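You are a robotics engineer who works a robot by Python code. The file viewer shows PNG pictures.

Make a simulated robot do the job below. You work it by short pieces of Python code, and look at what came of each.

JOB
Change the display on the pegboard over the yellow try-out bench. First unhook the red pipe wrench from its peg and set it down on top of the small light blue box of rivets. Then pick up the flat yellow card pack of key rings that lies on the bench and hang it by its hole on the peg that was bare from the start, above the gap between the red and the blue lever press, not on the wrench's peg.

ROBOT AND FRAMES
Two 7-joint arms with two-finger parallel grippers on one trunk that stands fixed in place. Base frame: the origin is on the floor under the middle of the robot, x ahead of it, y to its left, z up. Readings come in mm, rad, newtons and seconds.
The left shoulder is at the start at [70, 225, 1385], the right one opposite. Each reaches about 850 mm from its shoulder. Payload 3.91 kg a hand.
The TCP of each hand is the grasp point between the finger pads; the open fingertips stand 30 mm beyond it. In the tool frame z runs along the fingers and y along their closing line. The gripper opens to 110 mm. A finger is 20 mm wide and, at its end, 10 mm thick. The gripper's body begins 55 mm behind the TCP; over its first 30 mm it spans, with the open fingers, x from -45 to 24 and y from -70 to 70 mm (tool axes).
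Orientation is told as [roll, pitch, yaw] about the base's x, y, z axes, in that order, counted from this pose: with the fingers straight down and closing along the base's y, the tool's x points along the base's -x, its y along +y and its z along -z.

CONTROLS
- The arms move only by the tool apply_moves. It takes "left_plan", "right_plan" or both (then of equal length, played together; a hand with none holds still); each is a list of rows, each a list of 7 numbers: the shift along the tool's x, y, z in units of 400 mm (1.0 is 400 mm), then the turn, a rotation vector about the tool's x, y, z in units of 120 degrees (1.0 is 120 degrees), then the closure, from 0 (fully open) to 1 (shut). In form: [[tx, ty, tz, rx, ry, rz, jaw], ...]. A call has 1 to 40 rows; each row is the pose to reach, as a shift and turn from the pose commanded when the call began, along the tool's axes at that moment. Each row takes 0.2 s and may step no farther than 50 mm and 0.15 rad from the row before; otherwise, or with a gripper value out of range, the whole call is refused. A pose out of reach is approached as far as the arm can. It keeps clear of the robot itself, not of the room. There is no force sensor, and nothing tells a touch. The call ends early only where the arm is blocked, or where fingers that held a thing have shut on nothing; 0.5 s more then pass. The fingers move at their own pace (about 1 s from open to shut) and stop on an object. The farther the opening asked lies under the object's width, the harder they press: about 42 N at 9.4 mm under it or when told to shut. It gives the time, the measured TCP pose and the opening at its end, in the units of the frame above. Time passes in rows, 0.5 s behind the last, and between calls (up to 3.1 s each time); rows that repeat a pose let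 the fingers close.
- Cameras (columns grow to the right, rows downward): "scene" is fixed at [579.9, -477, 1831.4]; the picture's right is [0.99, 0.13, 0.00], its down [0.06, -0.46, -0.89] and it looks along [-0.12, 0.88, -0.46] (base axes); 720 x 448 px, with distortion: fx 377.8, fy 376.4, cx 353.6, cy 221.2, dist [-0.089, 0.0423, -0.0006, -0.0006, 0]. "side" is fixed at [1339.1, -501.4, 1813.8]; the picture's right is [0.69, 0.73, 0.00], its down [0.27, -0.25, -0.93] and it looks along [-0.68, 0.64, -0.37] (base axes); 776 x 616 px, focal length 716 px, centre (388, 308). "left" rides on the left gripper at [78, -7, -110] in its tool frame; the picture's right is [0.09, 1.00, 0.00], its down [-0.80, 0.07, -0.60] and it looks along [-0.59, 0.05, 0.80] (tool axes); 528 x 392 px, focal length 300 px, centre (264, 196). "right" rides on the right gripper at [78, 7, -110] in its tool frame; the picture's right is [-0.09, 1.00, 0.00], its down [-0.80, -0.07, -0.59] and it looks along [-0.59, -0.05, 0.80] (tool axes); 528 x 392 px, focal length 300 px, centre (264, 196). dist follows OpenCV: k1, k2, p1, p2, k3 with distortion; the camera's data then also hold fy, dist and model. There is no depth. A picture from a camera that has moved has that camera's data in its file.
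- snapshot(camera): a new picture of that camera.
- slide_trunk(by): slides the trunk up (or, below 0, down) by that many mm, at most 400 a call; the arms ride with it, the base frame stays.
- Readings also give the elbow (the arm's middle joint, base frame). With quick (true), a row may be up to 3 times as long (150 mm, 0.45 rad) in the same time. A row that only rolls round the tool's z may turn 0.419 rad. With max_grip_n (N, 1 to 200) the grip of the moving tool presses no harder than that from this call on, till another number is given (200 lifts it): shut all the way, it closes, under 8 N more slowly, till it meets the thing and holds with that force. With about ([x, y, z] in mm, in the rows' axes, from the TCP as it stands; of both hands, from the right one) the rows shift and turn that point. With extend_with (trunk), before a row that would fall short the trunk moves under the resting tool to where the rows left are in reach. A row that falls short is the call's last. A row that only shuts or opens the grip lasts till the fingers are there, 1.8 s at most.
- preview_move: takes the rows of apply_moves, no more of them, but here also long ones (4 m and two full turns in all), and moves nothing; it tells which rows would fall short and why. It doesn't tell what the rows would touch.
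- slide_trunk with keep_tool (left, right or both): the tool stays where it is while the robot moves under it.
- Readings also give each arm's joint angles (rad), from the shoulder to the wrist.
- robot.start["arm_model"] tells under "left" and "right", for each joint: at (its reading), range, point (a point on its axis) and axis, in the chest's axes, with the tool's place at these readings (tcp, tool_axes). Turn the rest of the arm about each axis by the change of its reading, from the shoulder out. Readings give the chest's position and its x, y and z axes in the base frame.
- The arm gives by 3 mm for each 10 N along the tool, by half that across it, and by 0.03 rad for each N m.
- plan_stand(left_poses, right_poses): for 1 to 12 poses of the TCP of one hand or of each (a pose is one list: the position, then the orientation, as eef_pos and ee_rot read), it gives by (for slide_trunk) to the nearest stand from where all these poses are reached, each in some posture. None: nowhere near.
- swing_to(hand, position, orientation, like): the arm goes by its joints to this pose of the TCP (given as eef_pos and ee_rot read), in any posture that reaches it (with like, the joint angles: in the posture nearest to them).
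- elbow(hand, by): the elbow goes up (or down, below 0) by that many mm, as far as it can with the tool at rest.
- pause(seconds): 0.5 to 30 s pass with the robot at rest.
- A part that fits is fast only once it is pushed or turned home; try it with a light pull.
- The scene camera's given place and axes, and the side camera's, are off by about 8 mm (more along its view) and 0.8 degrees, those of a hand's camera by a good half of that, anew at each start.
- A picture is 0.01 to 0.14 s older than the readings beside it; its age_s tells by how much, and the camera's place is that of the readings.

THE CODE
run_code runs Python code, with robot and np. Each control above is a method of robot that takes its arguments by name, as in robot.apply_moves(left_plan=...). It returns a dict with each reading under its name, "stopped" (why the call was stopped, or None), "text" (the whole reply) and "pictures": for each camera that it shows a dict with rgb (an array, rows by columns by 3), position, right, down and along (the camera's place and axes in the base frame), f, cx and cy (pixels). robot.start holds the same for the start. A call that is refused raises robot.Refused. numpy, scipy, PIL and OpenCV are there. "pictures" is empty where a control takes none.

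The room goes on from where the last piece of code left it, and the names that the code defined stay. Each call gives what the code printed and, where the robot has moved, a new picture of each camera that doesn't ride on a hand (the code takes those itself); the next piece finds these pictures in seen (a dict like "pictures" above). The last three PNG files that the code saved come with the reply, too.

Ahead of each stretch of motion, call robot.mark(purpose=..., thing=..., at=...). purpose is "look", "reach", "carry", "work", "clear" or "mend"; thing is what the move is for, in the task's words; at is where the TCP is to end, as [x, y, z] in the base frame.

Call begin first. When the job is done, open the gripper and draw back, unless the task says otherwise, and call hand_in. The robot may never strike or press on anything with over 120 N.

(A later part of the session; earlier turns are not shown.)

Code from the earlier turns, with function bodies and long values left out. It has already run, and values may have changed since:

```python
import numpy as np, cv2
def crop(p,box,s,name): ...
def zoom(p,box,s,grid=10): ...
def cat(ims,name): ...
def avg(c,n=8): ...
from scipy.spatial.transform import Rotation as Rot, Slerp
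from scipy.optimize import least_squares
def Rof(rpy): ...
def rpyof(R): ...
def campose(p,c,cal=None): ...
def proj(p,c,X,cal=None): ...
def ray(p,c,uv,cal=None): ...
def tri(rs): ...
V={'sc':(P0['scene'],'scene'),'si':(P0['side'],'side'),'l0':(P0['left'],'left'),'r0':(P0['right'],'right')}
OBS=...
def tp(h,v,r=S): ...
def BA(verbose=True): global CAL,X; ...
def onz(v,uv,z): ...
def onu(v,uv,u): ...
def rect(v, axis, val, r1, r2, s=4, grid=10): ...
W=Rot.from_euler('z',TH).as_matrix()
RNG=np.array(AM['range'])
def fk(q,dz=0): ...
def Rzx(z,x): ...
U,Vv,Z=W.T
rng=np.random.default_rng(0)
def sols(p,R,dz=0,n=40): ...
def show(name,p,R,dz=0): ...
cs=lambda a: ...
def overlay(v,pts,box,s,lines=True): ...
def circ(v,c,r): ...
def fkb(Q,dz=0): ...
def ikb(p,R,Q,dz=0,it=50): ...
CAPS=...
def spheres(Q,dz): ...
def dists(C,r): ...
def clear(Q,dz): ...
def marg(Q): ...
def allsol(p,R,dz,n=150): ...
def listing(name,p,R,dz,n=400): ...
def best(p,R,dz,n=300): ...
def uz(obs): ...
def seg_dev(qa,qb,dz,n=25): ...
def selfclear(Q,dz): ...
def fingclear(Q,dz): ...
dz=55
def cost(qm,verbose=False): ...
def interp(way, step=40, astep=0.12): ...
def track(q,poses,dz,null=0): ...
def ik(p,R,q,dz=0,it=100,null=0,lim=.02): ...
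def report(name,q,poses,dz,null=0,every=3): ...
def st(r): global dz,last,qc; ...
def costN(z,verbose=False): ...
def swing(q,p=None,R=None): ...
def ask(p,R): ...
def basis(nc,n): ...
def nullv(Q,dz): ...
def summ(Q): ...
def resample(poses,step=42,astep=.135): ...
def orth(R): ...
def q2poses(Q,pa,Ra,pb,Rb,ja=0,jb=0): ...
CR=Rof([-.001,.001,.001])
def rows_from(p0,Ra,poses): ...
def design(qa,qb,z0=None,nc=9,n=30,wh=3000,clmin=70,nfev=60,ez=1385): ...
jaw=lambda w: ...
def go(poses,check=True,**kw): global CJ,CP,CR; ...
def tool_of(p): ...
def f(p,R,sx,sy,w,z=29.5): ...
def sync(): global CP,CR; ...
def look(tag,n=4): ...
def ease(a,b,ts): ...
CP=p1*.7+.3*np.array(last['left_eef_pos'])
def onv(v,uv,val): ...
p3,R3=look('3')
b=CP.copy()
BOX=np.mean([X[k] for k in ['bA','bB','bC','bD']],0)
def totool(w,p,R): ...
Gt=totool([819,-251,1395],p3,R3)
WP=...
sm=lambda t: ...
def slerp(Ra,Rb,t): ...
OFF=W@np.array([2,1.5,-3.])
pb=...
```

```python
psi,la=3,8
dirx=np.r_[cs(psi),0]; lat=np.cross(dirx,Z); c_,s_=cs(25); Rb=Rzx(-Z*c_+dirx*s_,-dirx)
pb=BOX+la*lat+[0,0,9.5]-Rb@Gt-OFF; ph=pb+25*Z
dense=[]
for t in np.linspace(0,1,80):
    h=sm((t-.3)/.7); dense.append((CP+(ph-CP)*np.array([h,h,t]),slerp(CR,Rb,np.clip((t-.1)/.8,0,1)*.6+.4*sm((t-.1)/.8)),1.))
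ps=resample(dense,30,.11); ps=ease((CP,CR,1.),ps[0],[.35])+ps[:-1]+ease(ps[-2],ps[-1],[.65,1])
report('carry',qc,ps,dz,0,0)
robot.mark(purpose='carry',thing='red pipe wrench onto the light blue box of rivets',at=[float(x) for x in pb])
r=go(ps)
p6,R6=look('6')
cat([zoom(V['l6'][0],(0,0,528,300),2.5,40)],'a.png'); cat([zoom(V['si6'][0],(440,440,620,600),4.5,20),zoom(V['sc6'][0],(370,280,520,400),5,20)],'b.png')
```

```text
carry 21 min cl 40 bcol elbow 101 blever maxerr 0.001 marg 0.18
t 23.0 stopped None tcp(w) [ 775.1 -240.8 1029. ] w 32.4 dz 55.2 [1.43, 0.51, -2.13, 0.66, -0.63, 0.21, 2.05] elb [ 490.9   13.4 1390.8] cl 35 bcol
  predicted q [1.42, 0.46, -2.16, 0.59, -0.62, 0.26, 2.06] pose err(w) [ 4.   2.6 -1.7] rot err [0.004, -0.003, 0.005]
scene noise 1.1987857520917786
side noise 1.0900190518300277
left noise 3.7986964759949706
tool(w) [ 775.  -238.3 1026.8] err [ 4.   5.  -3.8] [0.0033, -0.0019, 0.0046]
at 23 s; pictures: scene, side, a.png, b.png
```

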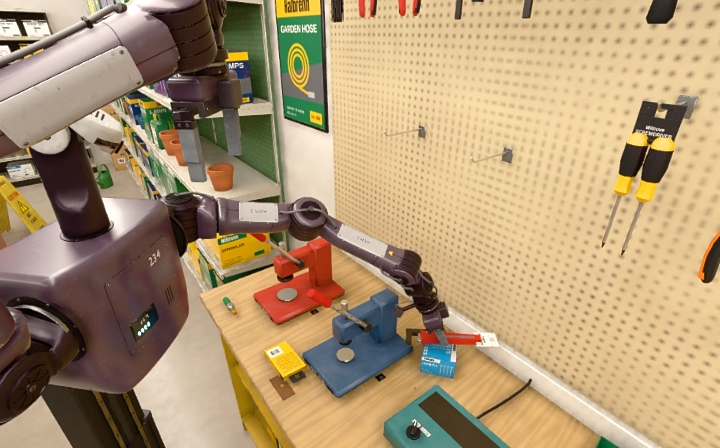

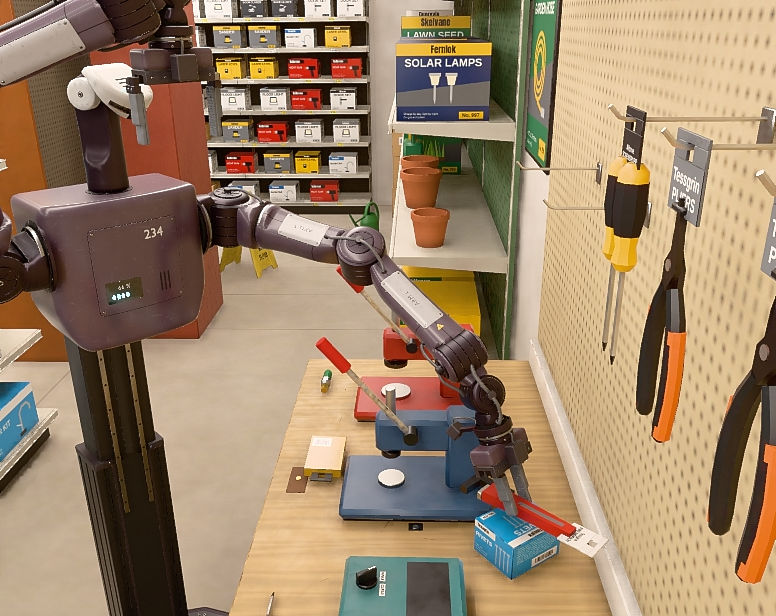

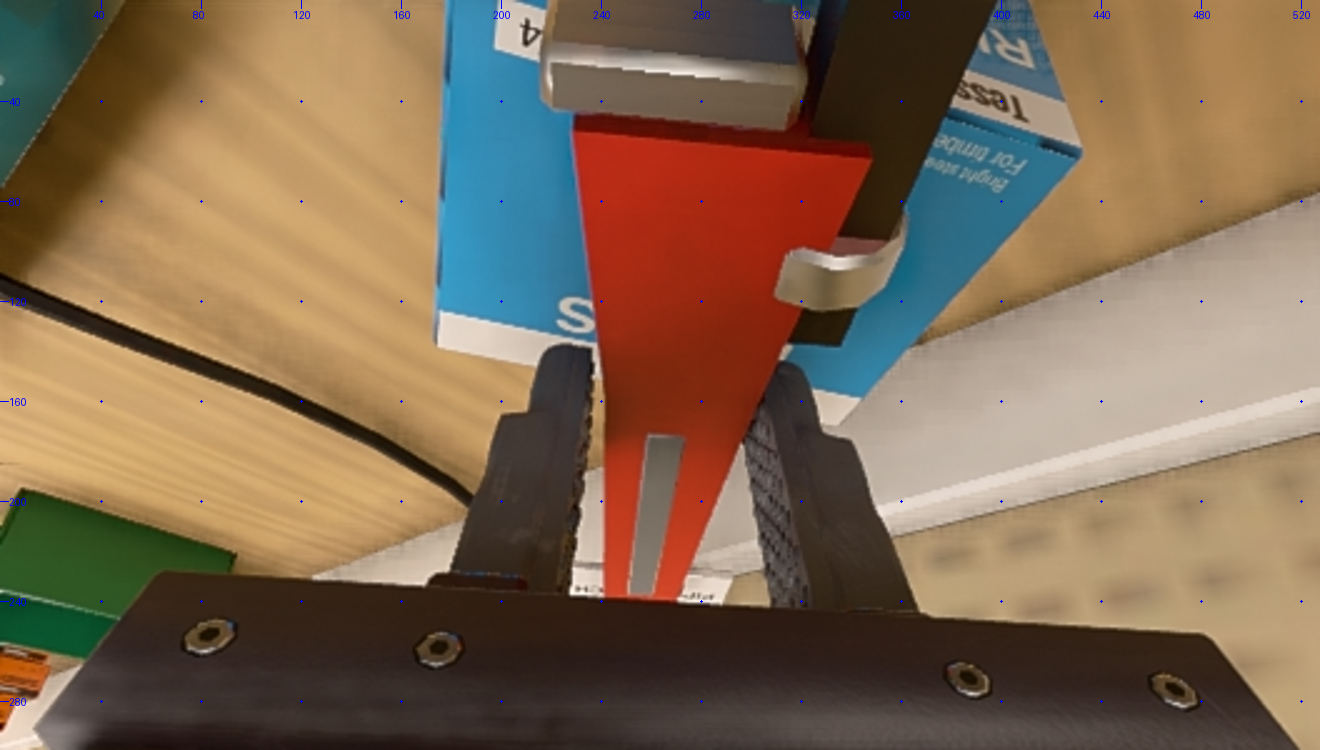

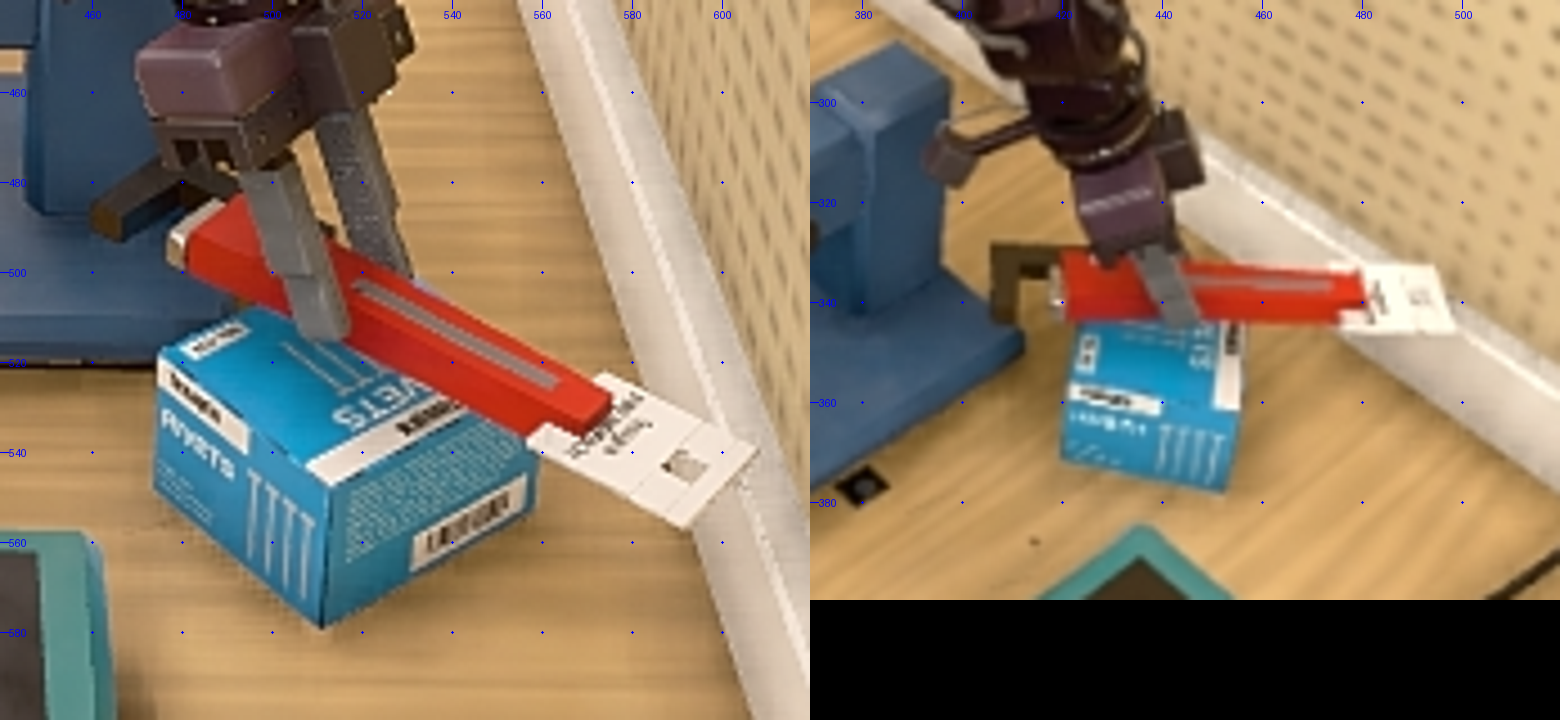

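```python
def T(**o): 
    x=tri([ray(*V[v],uv) for v,uv in o.items()]); print(x@W,{v:(proj(*V[v],x)-uv).round(1).tolist() for v,uv in o.items()}); return x
T(sc6=(494.7,332.7),si6=(607.7,539)); T(sc6=(498.8,346),si6=(591.5,557)); T(sc6=(473.8,336.6),si6=(562.5,524.5)); T(si6=(519,502.7),l6=(266,173.8))
T(sc6=(405.8,341),si6=(459.5,486))
print((p6+WP@R6.T)@W,(p6+R6@Gt)@W, (p6+R6@Gt-BOX))
for n,uv in (('bA',(432,60)),('bC',(174,138.3))): print(n,proj(*V['l6'],X[n]),uv); T(l6=uv,**OBS[n])
```

```text
[ 917.  -333.5 1008.6] {'sc6': [-0.0, 0.0], 'si6': [0.0, -0.0]}
[ 882.3 -372.4 1005.5] {'sc6': [-0.0, 0.3], 'si6': [0.2, -0.4]}
[ 847.  -308.1 1016.2] {'sc6': [0.0, -0.0], 'si6': [-0.0, 0.0]}
[ 782.6 -245.7 1011.9] {'si6': [-0.1, 0.1], 'l6': [0.4, 0.5]}
[ 681.5 -192.9 1008.8] {'sc6': [-0.0, 0.4], 'si6': [0.3, -0.6]}
[[ 920.2 -330.2 1005.1]
 [ 902.2 -350.3 1004.9]
 [ 883.5 -371.2 1004.8]
 [ 885.  -335.  1004.9]
 [ 864.3 -316.2  994.8]
 [ 717.9 -151.4 1011.4]
 [ 683.2 -190.1 1011.1]
 [ 718.  -151.3  996.4]
 [ 683.3 -190.   996.1]] [ 780.2 -242.2 1004.5] [-0.7 -4.  33.7]
bA [430.7  64.1] (432, 60)
[ 801.3 -164.6  969.4] {'l6': [-0.7, 2.7], 'sc': [-0.2, 0.3], 'si': [-0.3, 0.0], 'l0': [0.3, 0.1]}
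bC [169.2 142. ] (174, 138.3)
[ 766.5 -312.8  969.5] {'l6': [-2.3, 2.0], 'sc': [-0.3, 0.3], 'si': [0.5, 0.2], 'l0': [0.5, -0.2]}
at 23 s; pictures: none, as the robot has not moved
```

```python
pb=CP-26.5*Z-2*U
r=go(ease((CP,CR,1.),(pb,CR,1.),[.3,.6,.8,.92,1]))
p7,R7=look('7')
cat([zoom(V['l7'][0],(0,0,528,300),2.5,40)],'a.png'); cat([zoom(V['si7'][0],(440,440,620,600),4.5,20),zoom(V['sc7'][0],(370,280,520,400),5,20)],'b.png')
```

```text
t 24.3 stopped None tcp(w) [ 772.6 -240.8 1004.9] w 32.4 dz 54.8 [1.35, 0.45, -2.12, 0.55, -0.6, 0.24, 2.04] elb [ 481.    -0.1 1369.7] cl 36 bcol
  predicted q [1.33, 0.4, -2.15, 0.46, -0.59, 0.29, 2.05] pose err(w) [3.5 2.5 0.7] rot err [0.001, -0.0, 0.003]
scene noise 1.1964397358820225
side noise 1.0904462824551493
left noise 5.706841426340105
tool(w) [ 773.3 -241.1 1003.9] err [ 4.2  2.3 -0.3] [0.0003, -0.0013, 0.0047]
at 24 s; pictures: scene, side, a.png, b.png
```

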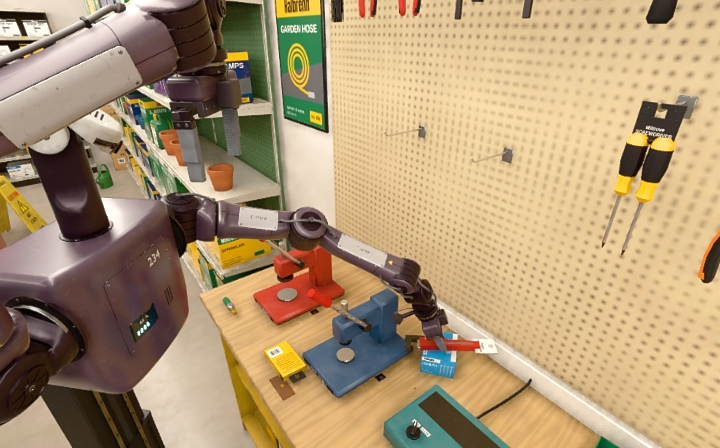

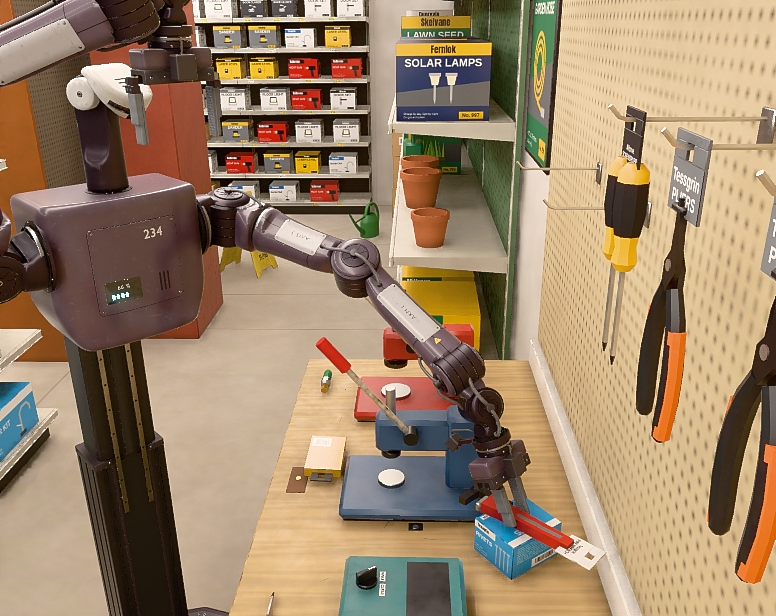

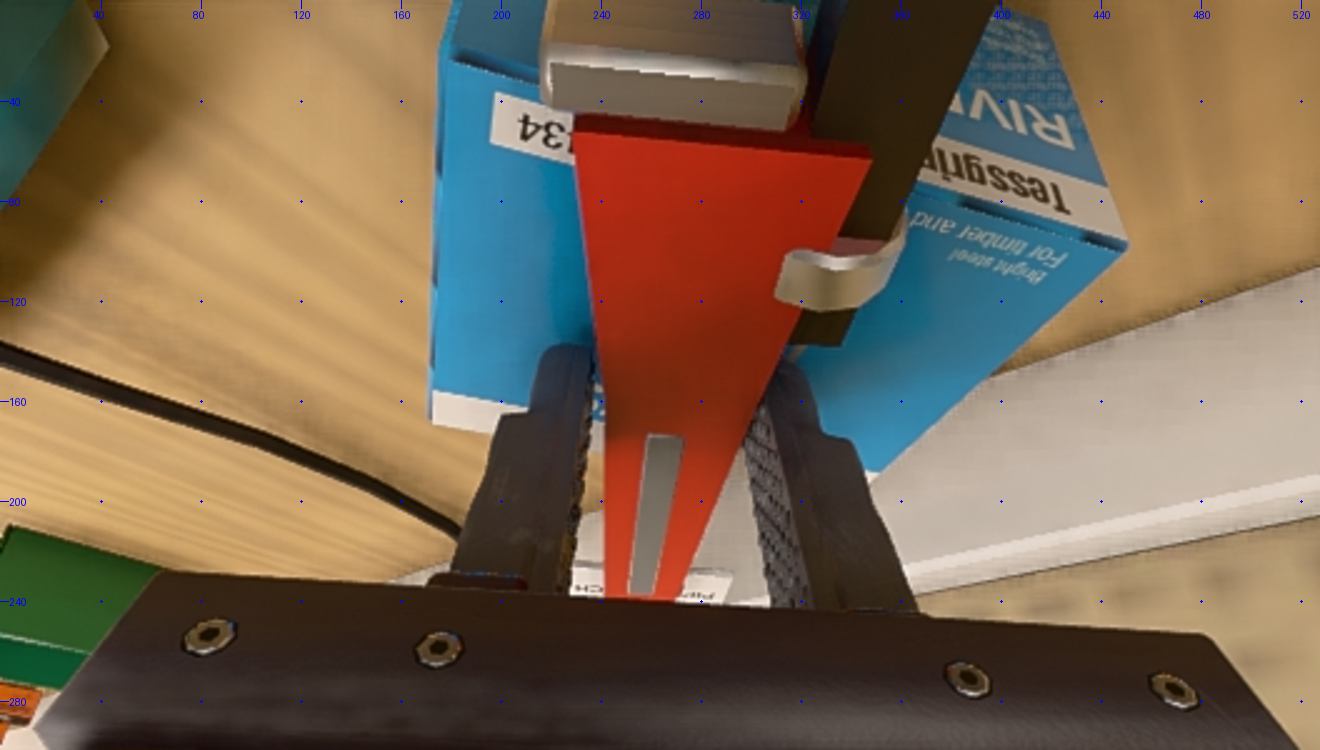

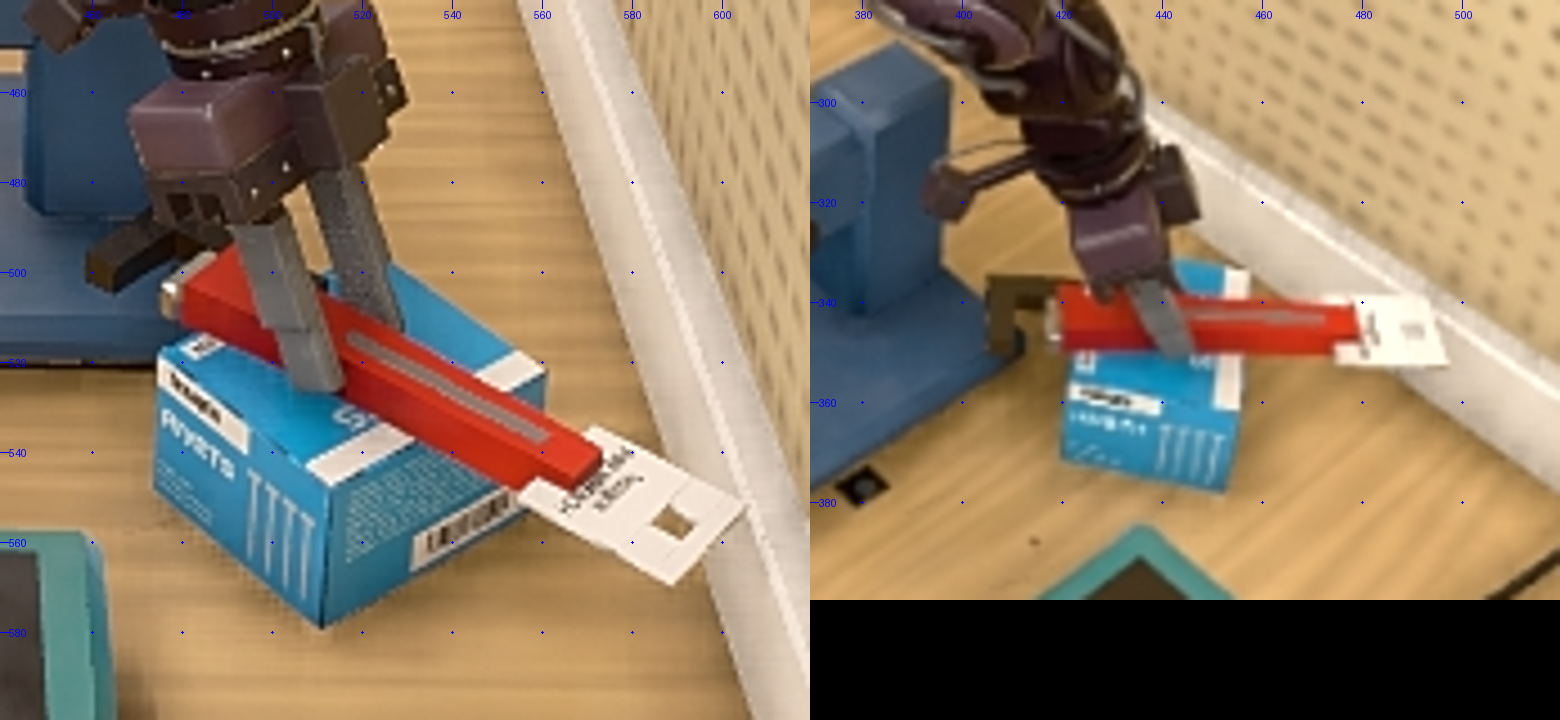

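```python
for be in (-8,-4,0):
    cb,sb=cs(be); Rp=Rzx(-Z*cb-Vv*sb,Vv); pp=W@[401,50,912]-22*Rp[:,2]
    Q=allsol(pp,Rp,dz,600); Q=Q[Q[:,2]<-1.5]; Q=Q[np.argsort(Q[:,2])]; C,r_=spheres(Q,dz); c,nm=dists(C[:,:21],r_[:21])
    print('pack',be); 
    for i in np.linspace(0,len(Q)-1,6).astype(int): print('   ',Q[i].round(2).tolist(),'%.0f'%c[i],nm[i])
for tilt in (-20,-25,-30):
    cb,sb=cs(tilt); Rh=Rzx(U*cb+Z*sb,-Z); listing(f'peg {tilt}',W@[775,47,1570]-Rh@[-82,0,17],Rh,dz,500)
```

```text
pack -8
    [1.53, 1.01, -2.57, 2.01, -0.74, -0.38, 1.64] 61 blever
    [1.53, 1.01, -2.57, 2.01, -0.74, -0.38, 1.64] 61 blever
    [1.53, 1.01, -2.57, 2.01, -0.74, -0.38, 1.64] 61 blever
    [1.34, 1.13, -2.3, 2.0, -0.86, -0.44, 1.56] 63 blever
    [0.99, 1.21, -1.87, 1.98, -0.98, -0.51, 1.47] 37 rlever
    [0.68, 1.23, -1.51, 1.97, -1.06, -0.56, 1.41] 10 rlever
pack -4
    [1.53, 1.11, -2.57, 2.03, -0.67, -0.42, 1.53] 82 blever
    [1.53, 1.11, -2.57, 2.03, -0.67, -0.42, 1.53] 82 blever
    [1.49, 1.13, -2.51, 2.03, -0.69, -0.42, 1.51] 83 blever
    [1.29, 1.22, -2.26, 2.02, -0.77, -0.46, 1.44] 60 rlever
    [1.04, 1.27, -1.96, 2.01, -0.84, -0.5, 1.39] 39 rlever
    [0.67, 1.3, -1.54, 2.01, -0.92, -0.54, 1.33] 16 rlever
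pack 0
    [1.52, 1.2, -2.57, 2.05, -0.58, -0.43, 1.41] 67 rlever
    [1.52, 1.2, -2.57, 2.05, -0.58, -0.43, 1.41] 67 rlever
    [1.35, 1.28, -2.35, 2.04, -0.65, -0.45, 1.35] 50 rlever
    [1.07, 1.33, -2.03, 2.04, -0.72, -0.48, 1.3] 32 rlever
    [0.84, 1.35, -1.77, 2.03, -0.76, -0.5, 1.26] 21 rlever
    [0.61, 1.36, -1.51, 2.03, -0.79, -0.52, 1.23] 11 rlever
peg -20 54.799999999999955 170
    [0.64, 1.03, -0.11, 1.96, 1.47, -1.76, -0.63] [ 466.  213. 1326.] cl 9 rlever m 0.00
    [0.52, 0.81, 0.17, 2.04, 0.89, -1.65, -0.31] [ 447.  182. 1272.] cl 8 rlever m 0.35
    [0.31, 1.78, 0.2, 1.97, -1.38, -0.71, 2.55] [ 414.  318. 1510.] cl 77 peg m 0.09
    [0.49, 0.68, 0.33, 2.08, 0.38, -1.62, 0.02] [ 433.  159. 1247.] cl 29 rlever m 0.39
    [0.53, 0.58, 0.47, 2.08, -0.13, -1.61, 0.35] [ 429.  134. 1237.] cl 56 rlever m 0.39
    [0.63, 0.5, 0.57, 2.06, -0.66, -1.63, 0.69] [ 434.  102. 1242.] cl 77 peg m 0.37
    [1.29, -0.16, 0.62, 1.96, 1.47, -0.77, -1.99] [ 388. -121. 1373.] cl 49 blever m 0.00
    [0.79, 0.42, 0.65, 2.0, -1.19, -1.69, 1.01] [ 445.   62. 1261.] cl 77 peg m 0.28
    [2.67, -0.4, 2.12, 2.08, 0.33, -0.22, -2.67] [ 235.  -60. 1687.] cl 77 peg m 0.00
peg -25 54.799999999999955 152
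    [0.72, 1.16, -0.23, 1.93, 1.47, -1.94, -0.55] [ 470.  234. 1360.] cl 29 rlever m 0.00
    [0.57, 0.87, 0.13, 2.01, 0.87, -1.79, -0.27] [ 457.  189. 1290.] cl 7 rlever m 0.22
    [0.24, 1.89, 0.26, 1.94, -1.4, -0.55, 2.61] [ 406.  313. 1540.] cl 79 peg m 0.06
    [0.57, 0.68, 0.33, 2.05, 0.3, -1.74, 0.05] [ 444.  149. 1258.] cl 39 rlever m 0.27
    [0.63, 0.55, 0.46, 2.06, -0.21, -1.74, 0.34] [ 440.  111. 1248.] cl 77 rlever m 0.27
    [0.78, 0.41, 0.6, 2.02, -0.8, -1.78, 0.68] [ 443.   59. 1259.] cl 79 peg m 0.23
    [0.97, 0.27, 0.72, 1.96, -1.3, -1.88, 0.93] [ 447.    4. 1291.] cl 50 blever m 0.12
    [1.48, -0.25, 0.76, 1.93, 1.47, -0.59, -2.14] [ 373. -142. 1429.] cl 79 peg m 0.00
    [2.71, -0.4, 2.11, 2.05, 0.38, -0.08, -2.7] [ 228.  -52. 1693.] cl 79 peg m 0.00
peg -30 54.799999999999955 118
    [0.72, 1.1, -0.13, 1.93, 1.22, -2.01, -0.43] [ 472.  223. 1350.] cl 25 rlever m 0.00
    [0.64, 0.86, 0.15, 1.99, 0.72, -1.9, -0.19] [ 463.  180. 1297.] cl 19 rlever m 0.11
    [0.66, 0.67, 0.33, 2.02, 0.19, -1.85, 0.1] [ 454.  134. 1268.] cl 56 rlever m 0.15
    [0.77, 0.48, 0.5, 2.01, -0.41, -1.86, 0.42] [ 450.   76. 1264.] cl 80 peg m 0.14
    [0.95, 0.31, 0.64, 1.96, -0.98, -1.94, 0.71] [ 449.   15. 1288.] cl 59 blever m 0.07
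    [1.64, -0.3, 0.86, 1.89, 1.47, -0.43, -2.23] [ 361. -147. 1474.] cl 80 peg m 0.00
    [2.91, -0.27, 2.29, 2.02, 0.21, 0.08, -2.83] [ 218.    6. 1722.] cl 80 peg m 0.06
at 24 s; pictures: none, as the robot has not moved
```

```python
be=-3; cb,sb=cs(be); Rp=Rzx(-Z*cb-Vv*sb,Vv); pp=W@[401,50,912]-22*Rp[:,2]; ppre2=pp+75*Z
rel=[(CP,CR,jaw(52))]; up=[(CP+12*Z,CR,jaw(52)),(CP+40*Z,CR,jaw(56))]
qa=track(qc,rel+up,dz)[0][-1]
qg=ik(pp,Rp,[1.47,1.17,-2.48,2.03,-0.68,-0.43,1.47],dz)[0]; qb=track(qg,ease((pp,Rp,0),(ppre2,Rp,0),[.3,.6,1]),dz)[0][-1]; print(qa.round(2).tolist(),qg.round(2).tolist(),qb.round(2).tolist())
CAPS['lwrench']=((700,-175,982),(885,-340,982),22)
def design2(qa,qb,z0=None,nc=7,n=24,clmin=70,sig=0):
    B=basis(nc,n); ca=[min(clear(q[None],dz)[0][0],fingclear(q[None],dz)[0][0]) for q in (qa,qb)]; t=np.linspace(0,1,n)
    need=np.minimum(clmin,np.minimum(ca[0]+200*t,ca[1]+200*(1-t)))
    def path(z): return B@np.vstack([qa,z.reshape(-1,7),qb])
    def res(z):
        Q=path(z); a,R,pts,_=fkb(Q,dz); dQ=np.diff(Q,axis=0); nv,m=nullv((Q[1:]+Q[:-1])/2,dz)
        return np.concatenate([np.diff(a,axis=0).ravel(),250*Rot.from_matrix(R[1:]@R[:-1].transpose(0,2,1)).as_rotvec().ravel(),100*dQ.ravel(),3000*(nv*dQ).sum(1),
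            6*np.maximum(0,need-clear(Q,dz)[0]),6*np.maximum(0,need-fingclear(Q,dz)[0]),600*np.maximum(0,.1-np.minimum(Q-RNG[:,0],RNG[:,1]-Q)).ravel()])
    if z0 is None: z0=(qa+np.linspace(0,1,nc)[1:-1,None]*(qb-qa)+rng.normal(0,1,7)*sig*np.sin(np.linspace(0,np.pi,nc))[1:-1,None]).ravel()
    r=least_squares(res,z0,max_nfev=60); return r.cost,r.x,path(r.x)
D=sorted([design2(qa,qb,sig=s) for s in (0,.2,.2,.3)],key=lambda d:d[0]); print([round(d[0]) for d in D]); summ(D[0][2])
Q=basis(7,100)@np.vstack([qa,D[0][1].reshape(-1,7),qb])
OFF=W@np.array([2.5,2,-1.])
PS=rel+up+resample(q2poses(Q,up[-1][0],CR,ppre2-OFF,Rp,jaw(56),jaw(104)),38,.12)
PS=PS[:-1]+ease(PS[-2],PS[-1],[.65,1])
report('topack',qc,PS,dz,0,2); print(robot.preview_move(left_plan=rows_from(CP,CR,PS+[(pp,Rp,0)]))['text'])
print(fingclear(track(qc,PS,dz)[0],dz))
```

```text
[1.44, 0.5, -2.11, 0.65, -0.66, 0.22, 2.03] [1.46, 1.17, -2.48, 2.03, -0.68, -0.43, 1.47] [1.7, 1.38, -2.46, 2.24, -0.97, -0.42, 1.51]
[15763, 17168, 26367, 29565]
L 707 rot 1.14 null -0.01 manip 0.61 cl 33 self 250
   [[769, -243, 1044], [771, -184, 1133], [744, -98, 1191], [706, -23, 1204], [659, 36, 1184], [596, 66, 1144], [516, 69, 1100], [432, 65, 1052]]
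   null 0 [1.74, 1.37, -2.51, 2.24, -0.96, -0.42, 1.51] 0.0
   null 0.03 [1.23, 1.44, -1.95, 2.23, -1.05, -0.45, 1.47] 0.0
   null 0.1 [0.77, 1.45, -1.45, 2.23, -1.1, -0.48, 1.45] 0.0
topack 23 min cl 35 lwrench elbow 70 rlever maxerr 0.000 marg 0.05
   0 [1.33, 0.4, -2.14, 0.46, -0.59, 0.29, 2.04] [ 473.  -10. 1362.] [ 769. -243. 1004.] 35 lwrench 78 0.000
   2 [1.44, 0.5, -2.11, 0.65, -0.66, 0.22, 2.03] [ 489.   11. 1395.] [ 769. -243. 1044.] 41 bcol 114 0.000
   4 [1.62, 0.71, -2.09, 0.92, -0.76, 0.2, 1.99] [ 506.   70. 1441.] [ 772. -208. 1109.] 54 bcol 176 0.000
   6 [1.78, 0.95, -2.1, 1.18, -0.82, 0.18, 1.9] [ 506.  144. 1469.] [ 765. -154. 1159.] 94 bcol 162 0.000
   8 [1.94, 1.21, -2.12, 1.42, -0.91, 0.16, 1.76] [ 486.  220. 1475.] [ 740.  -93. 1194.] 119 peg 142 0.000
   10 [2.08, 1.41, -2.13, 1.56, -1.1, 0.15, 1.59] [ 459.  274. 1462.] [ 707.  -27. 1205.] 113 peg 121 0.000
   12 [2.14, 1.57, -2.13, 1.67, -1.29, 0.1, 1.43] [ 435.  307. 1441.] [ 664.   30. 1188.] 103 rlever 103 0.000
   14 [2.11, 1.7, -2.15, 1.85, -1.37, -0.03, 1.34] [ 411.  331. 1420.] [ 607.   62. 1153.] 92 rlever 92 0.000
   16 [2.05, 1.74, -2.21, 2.06, -1.37, -0.17, 1.38] [ 401.  339. 1413.] [ 543.   68. 1116.] 75 rlever 75 0.000
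   18 [1.97, 1.66, -2.33, 2.21, -1.33, -0.29, 1.51] [ 416.  326. 1423.] [ 476.   66. 1081.] 70 rlever 70 0.000
   20 [1.84, 1.48, -2.47, 2.28, -1.15, -0.39, 1.59] [ 450.  289. 1436.] [ 415.   60. 1040.] 67 barm 75 0.000
   22 [1.75, 1.36, -2.51, 2.25, -0.96, -0.42, 1.53] [ 468.  261. 1437.] [ 398.   47. 1010.] 64 barm 78 0.000
every row is in reach
(array([ 18.1,  20.2,  33.4,  59.6,  72.5,  73.3,  67.6,  69.3,  69.9,  71.6,  73.1,  69.9,  69.4,  68.2,  69.3,  71. ,  80.5, 100. , 100.8,  95.9,  87.8,
        64.7,  52.4]), array(['lwrench', 'lwrench', 'lwrench', 'lwrench', 'bcol', 'bcol', 'bcol', 'bcol', 'bcol', 'bcol', 'bcol', 'bcol', 'bram', 'bram', 'barm', 'barm', 'barm',
       'barm', 'barm', 'barm', 'bbase', 'bbase', 'bbase'], dtype='<U7'))
at 24 s; pictures: scene, side
```

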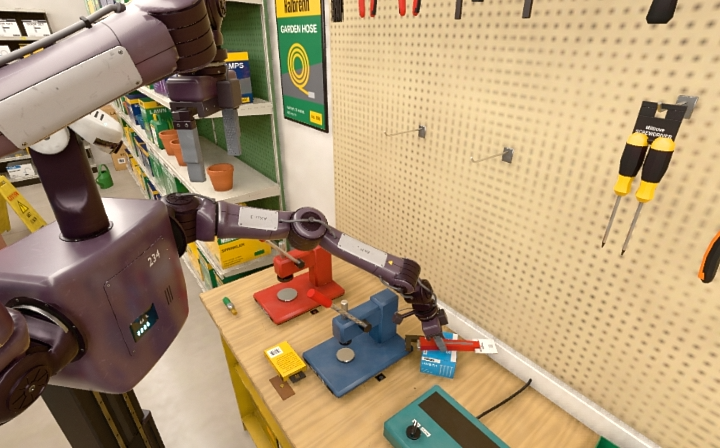

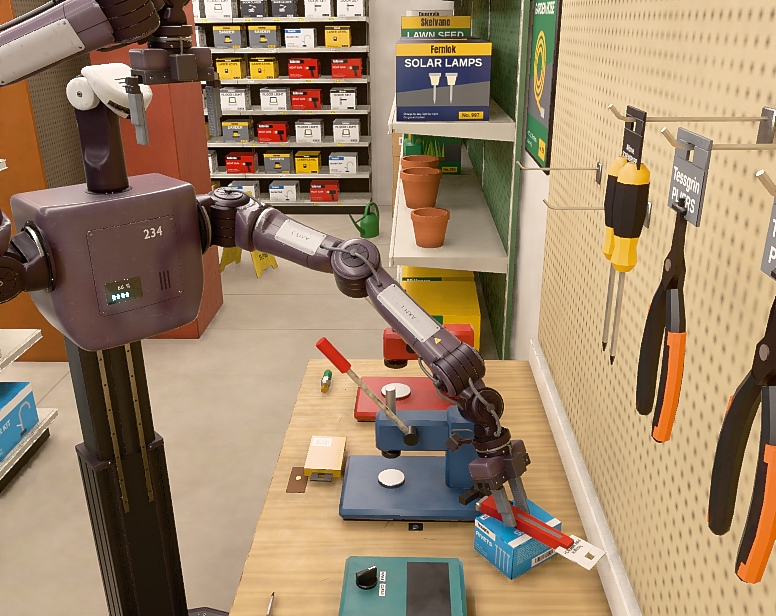

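```python
robot.mark(purpose='clear',thing='red pipe wrench',at=[float(x) for x in PS[2][0]])
r=go(PS[:3])
p8,R8=look('8',2)
cat([zoom(V['l8'][0],(0,0,528,300),2.5,40)],'a.png'); cat([zoom(V['si8'][0],(440,440,620,600),4.5,20),zoom(V['sc8'][0],(370,280,520,400),5,20)],'b.png')
```

```text
t 26.1 stopped None tcp(w) [ 769.3 -239.4 1042.6] w 56.2 dz 54.7 [1.46, 0.55, -2.09, 0.72, -0.67, 0.18, 2.02] elb [ 493.8   23.6 1400.1] cl 36 bcol
  predicted q [1.44, 0.5, -2.11, 0.65, -0.66, 0.22, 2.03] pose err(w) [ 0.3  3.9 -1.6] rot err [0.003, 0.002, 0.0]
scene noise 1.1985469139117189
side noise 1.0907349439836027
left noise 2.503213202951417
tool(w) [ 769.6 -239.6 1042. ] err [ 0.5  3.7 -2.2] [0.0018, 0.0016, -0.0007]
at 26 s; pictures: scene, side, a.png, b.png
```

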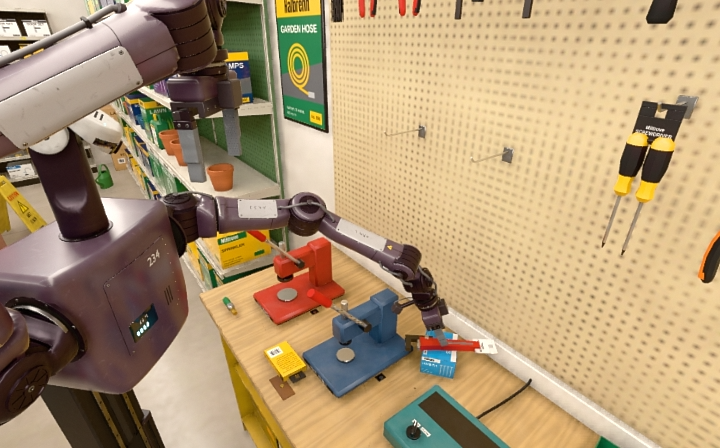

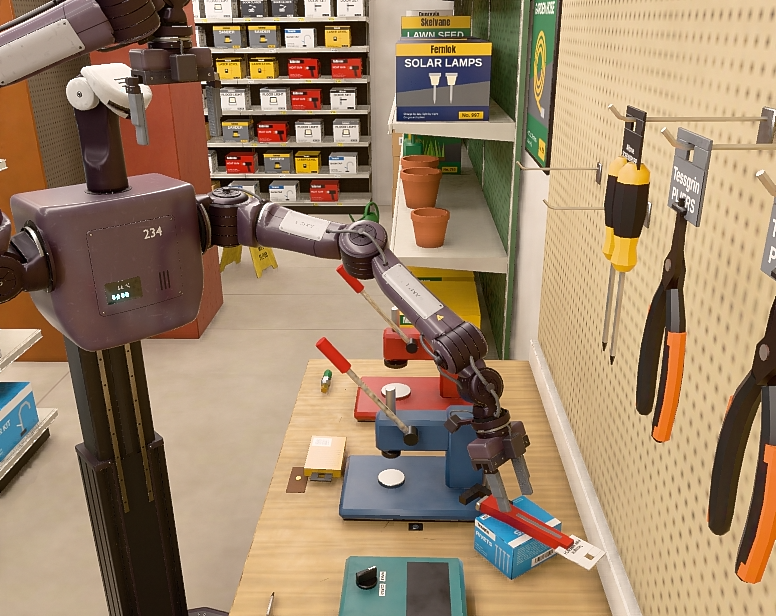

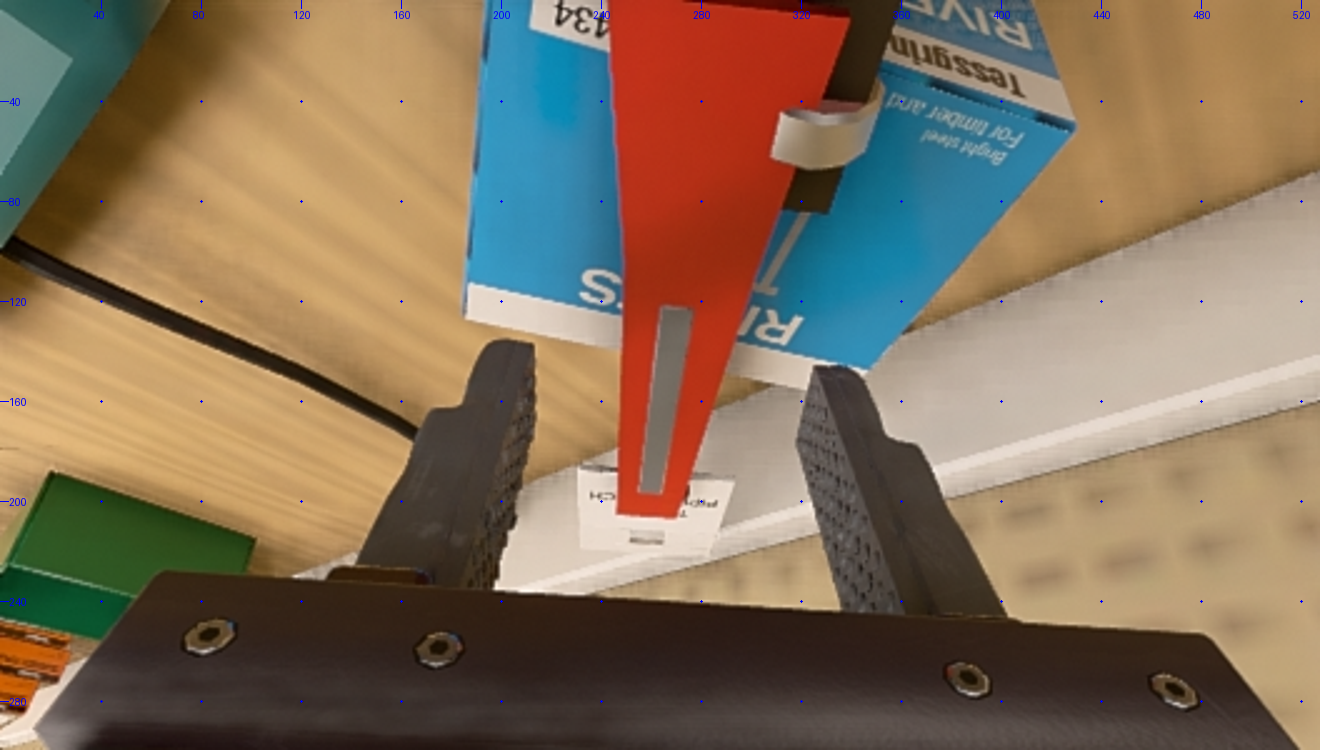

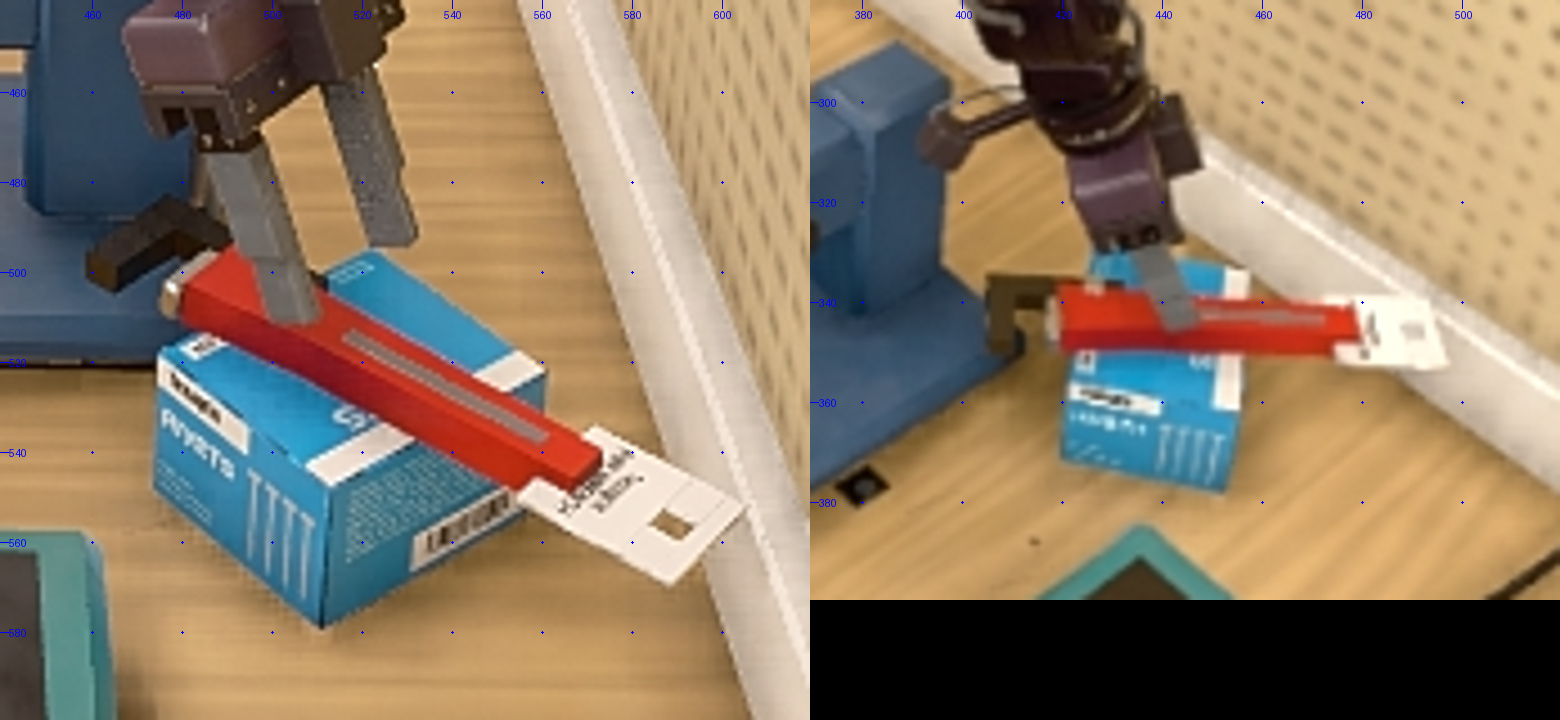

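```python
robot.mark(purpose='reach',thing='yellow card pack of key rings',at=[float(x) for x in pp])
report('topack',qc,PS[3:],dz,0,0)
r=go(PS[3:])
p9,R9=look('9')
cat([zoom(V['l9'][0],(100,0,430,260),4,20)],'a.png'); cat([rect('l9','z',921.5,(130,-80),(480,310),6)],'b.png')
```

```text
topack 20 min cl 42 bcol elbow 70 rlever maxerr 0.000 marg 0.08
t 31.0 stopped None tcp(w) [ 401.7   49.4 1008. ] w 104.3 dz 54.4 [1.42, 1.43, -2.15, 2.24, -1.03, -0.45, 1.48] elb [ 457.1  278.3 1420.3] cl 60 rlever
  predicted q [1.73, 1.36, -2.49, 2.24, -0.97, -0.42, 1.53] pose err(w) [ 3.2  2.6 -2. ] rot err [0.002, 0.003, -0.001]
scene noise 1.1960868775714608
side noise 1.0908532583985324
left noise 1.9529726115143409
tool(w) [ 402.6   49.9 1007.1] err [ 4.1  3.  -2.9] [-0.0004, 0.0026, 0.0013]
at 31 s; pictures: scene, side, a.png, b.png
```

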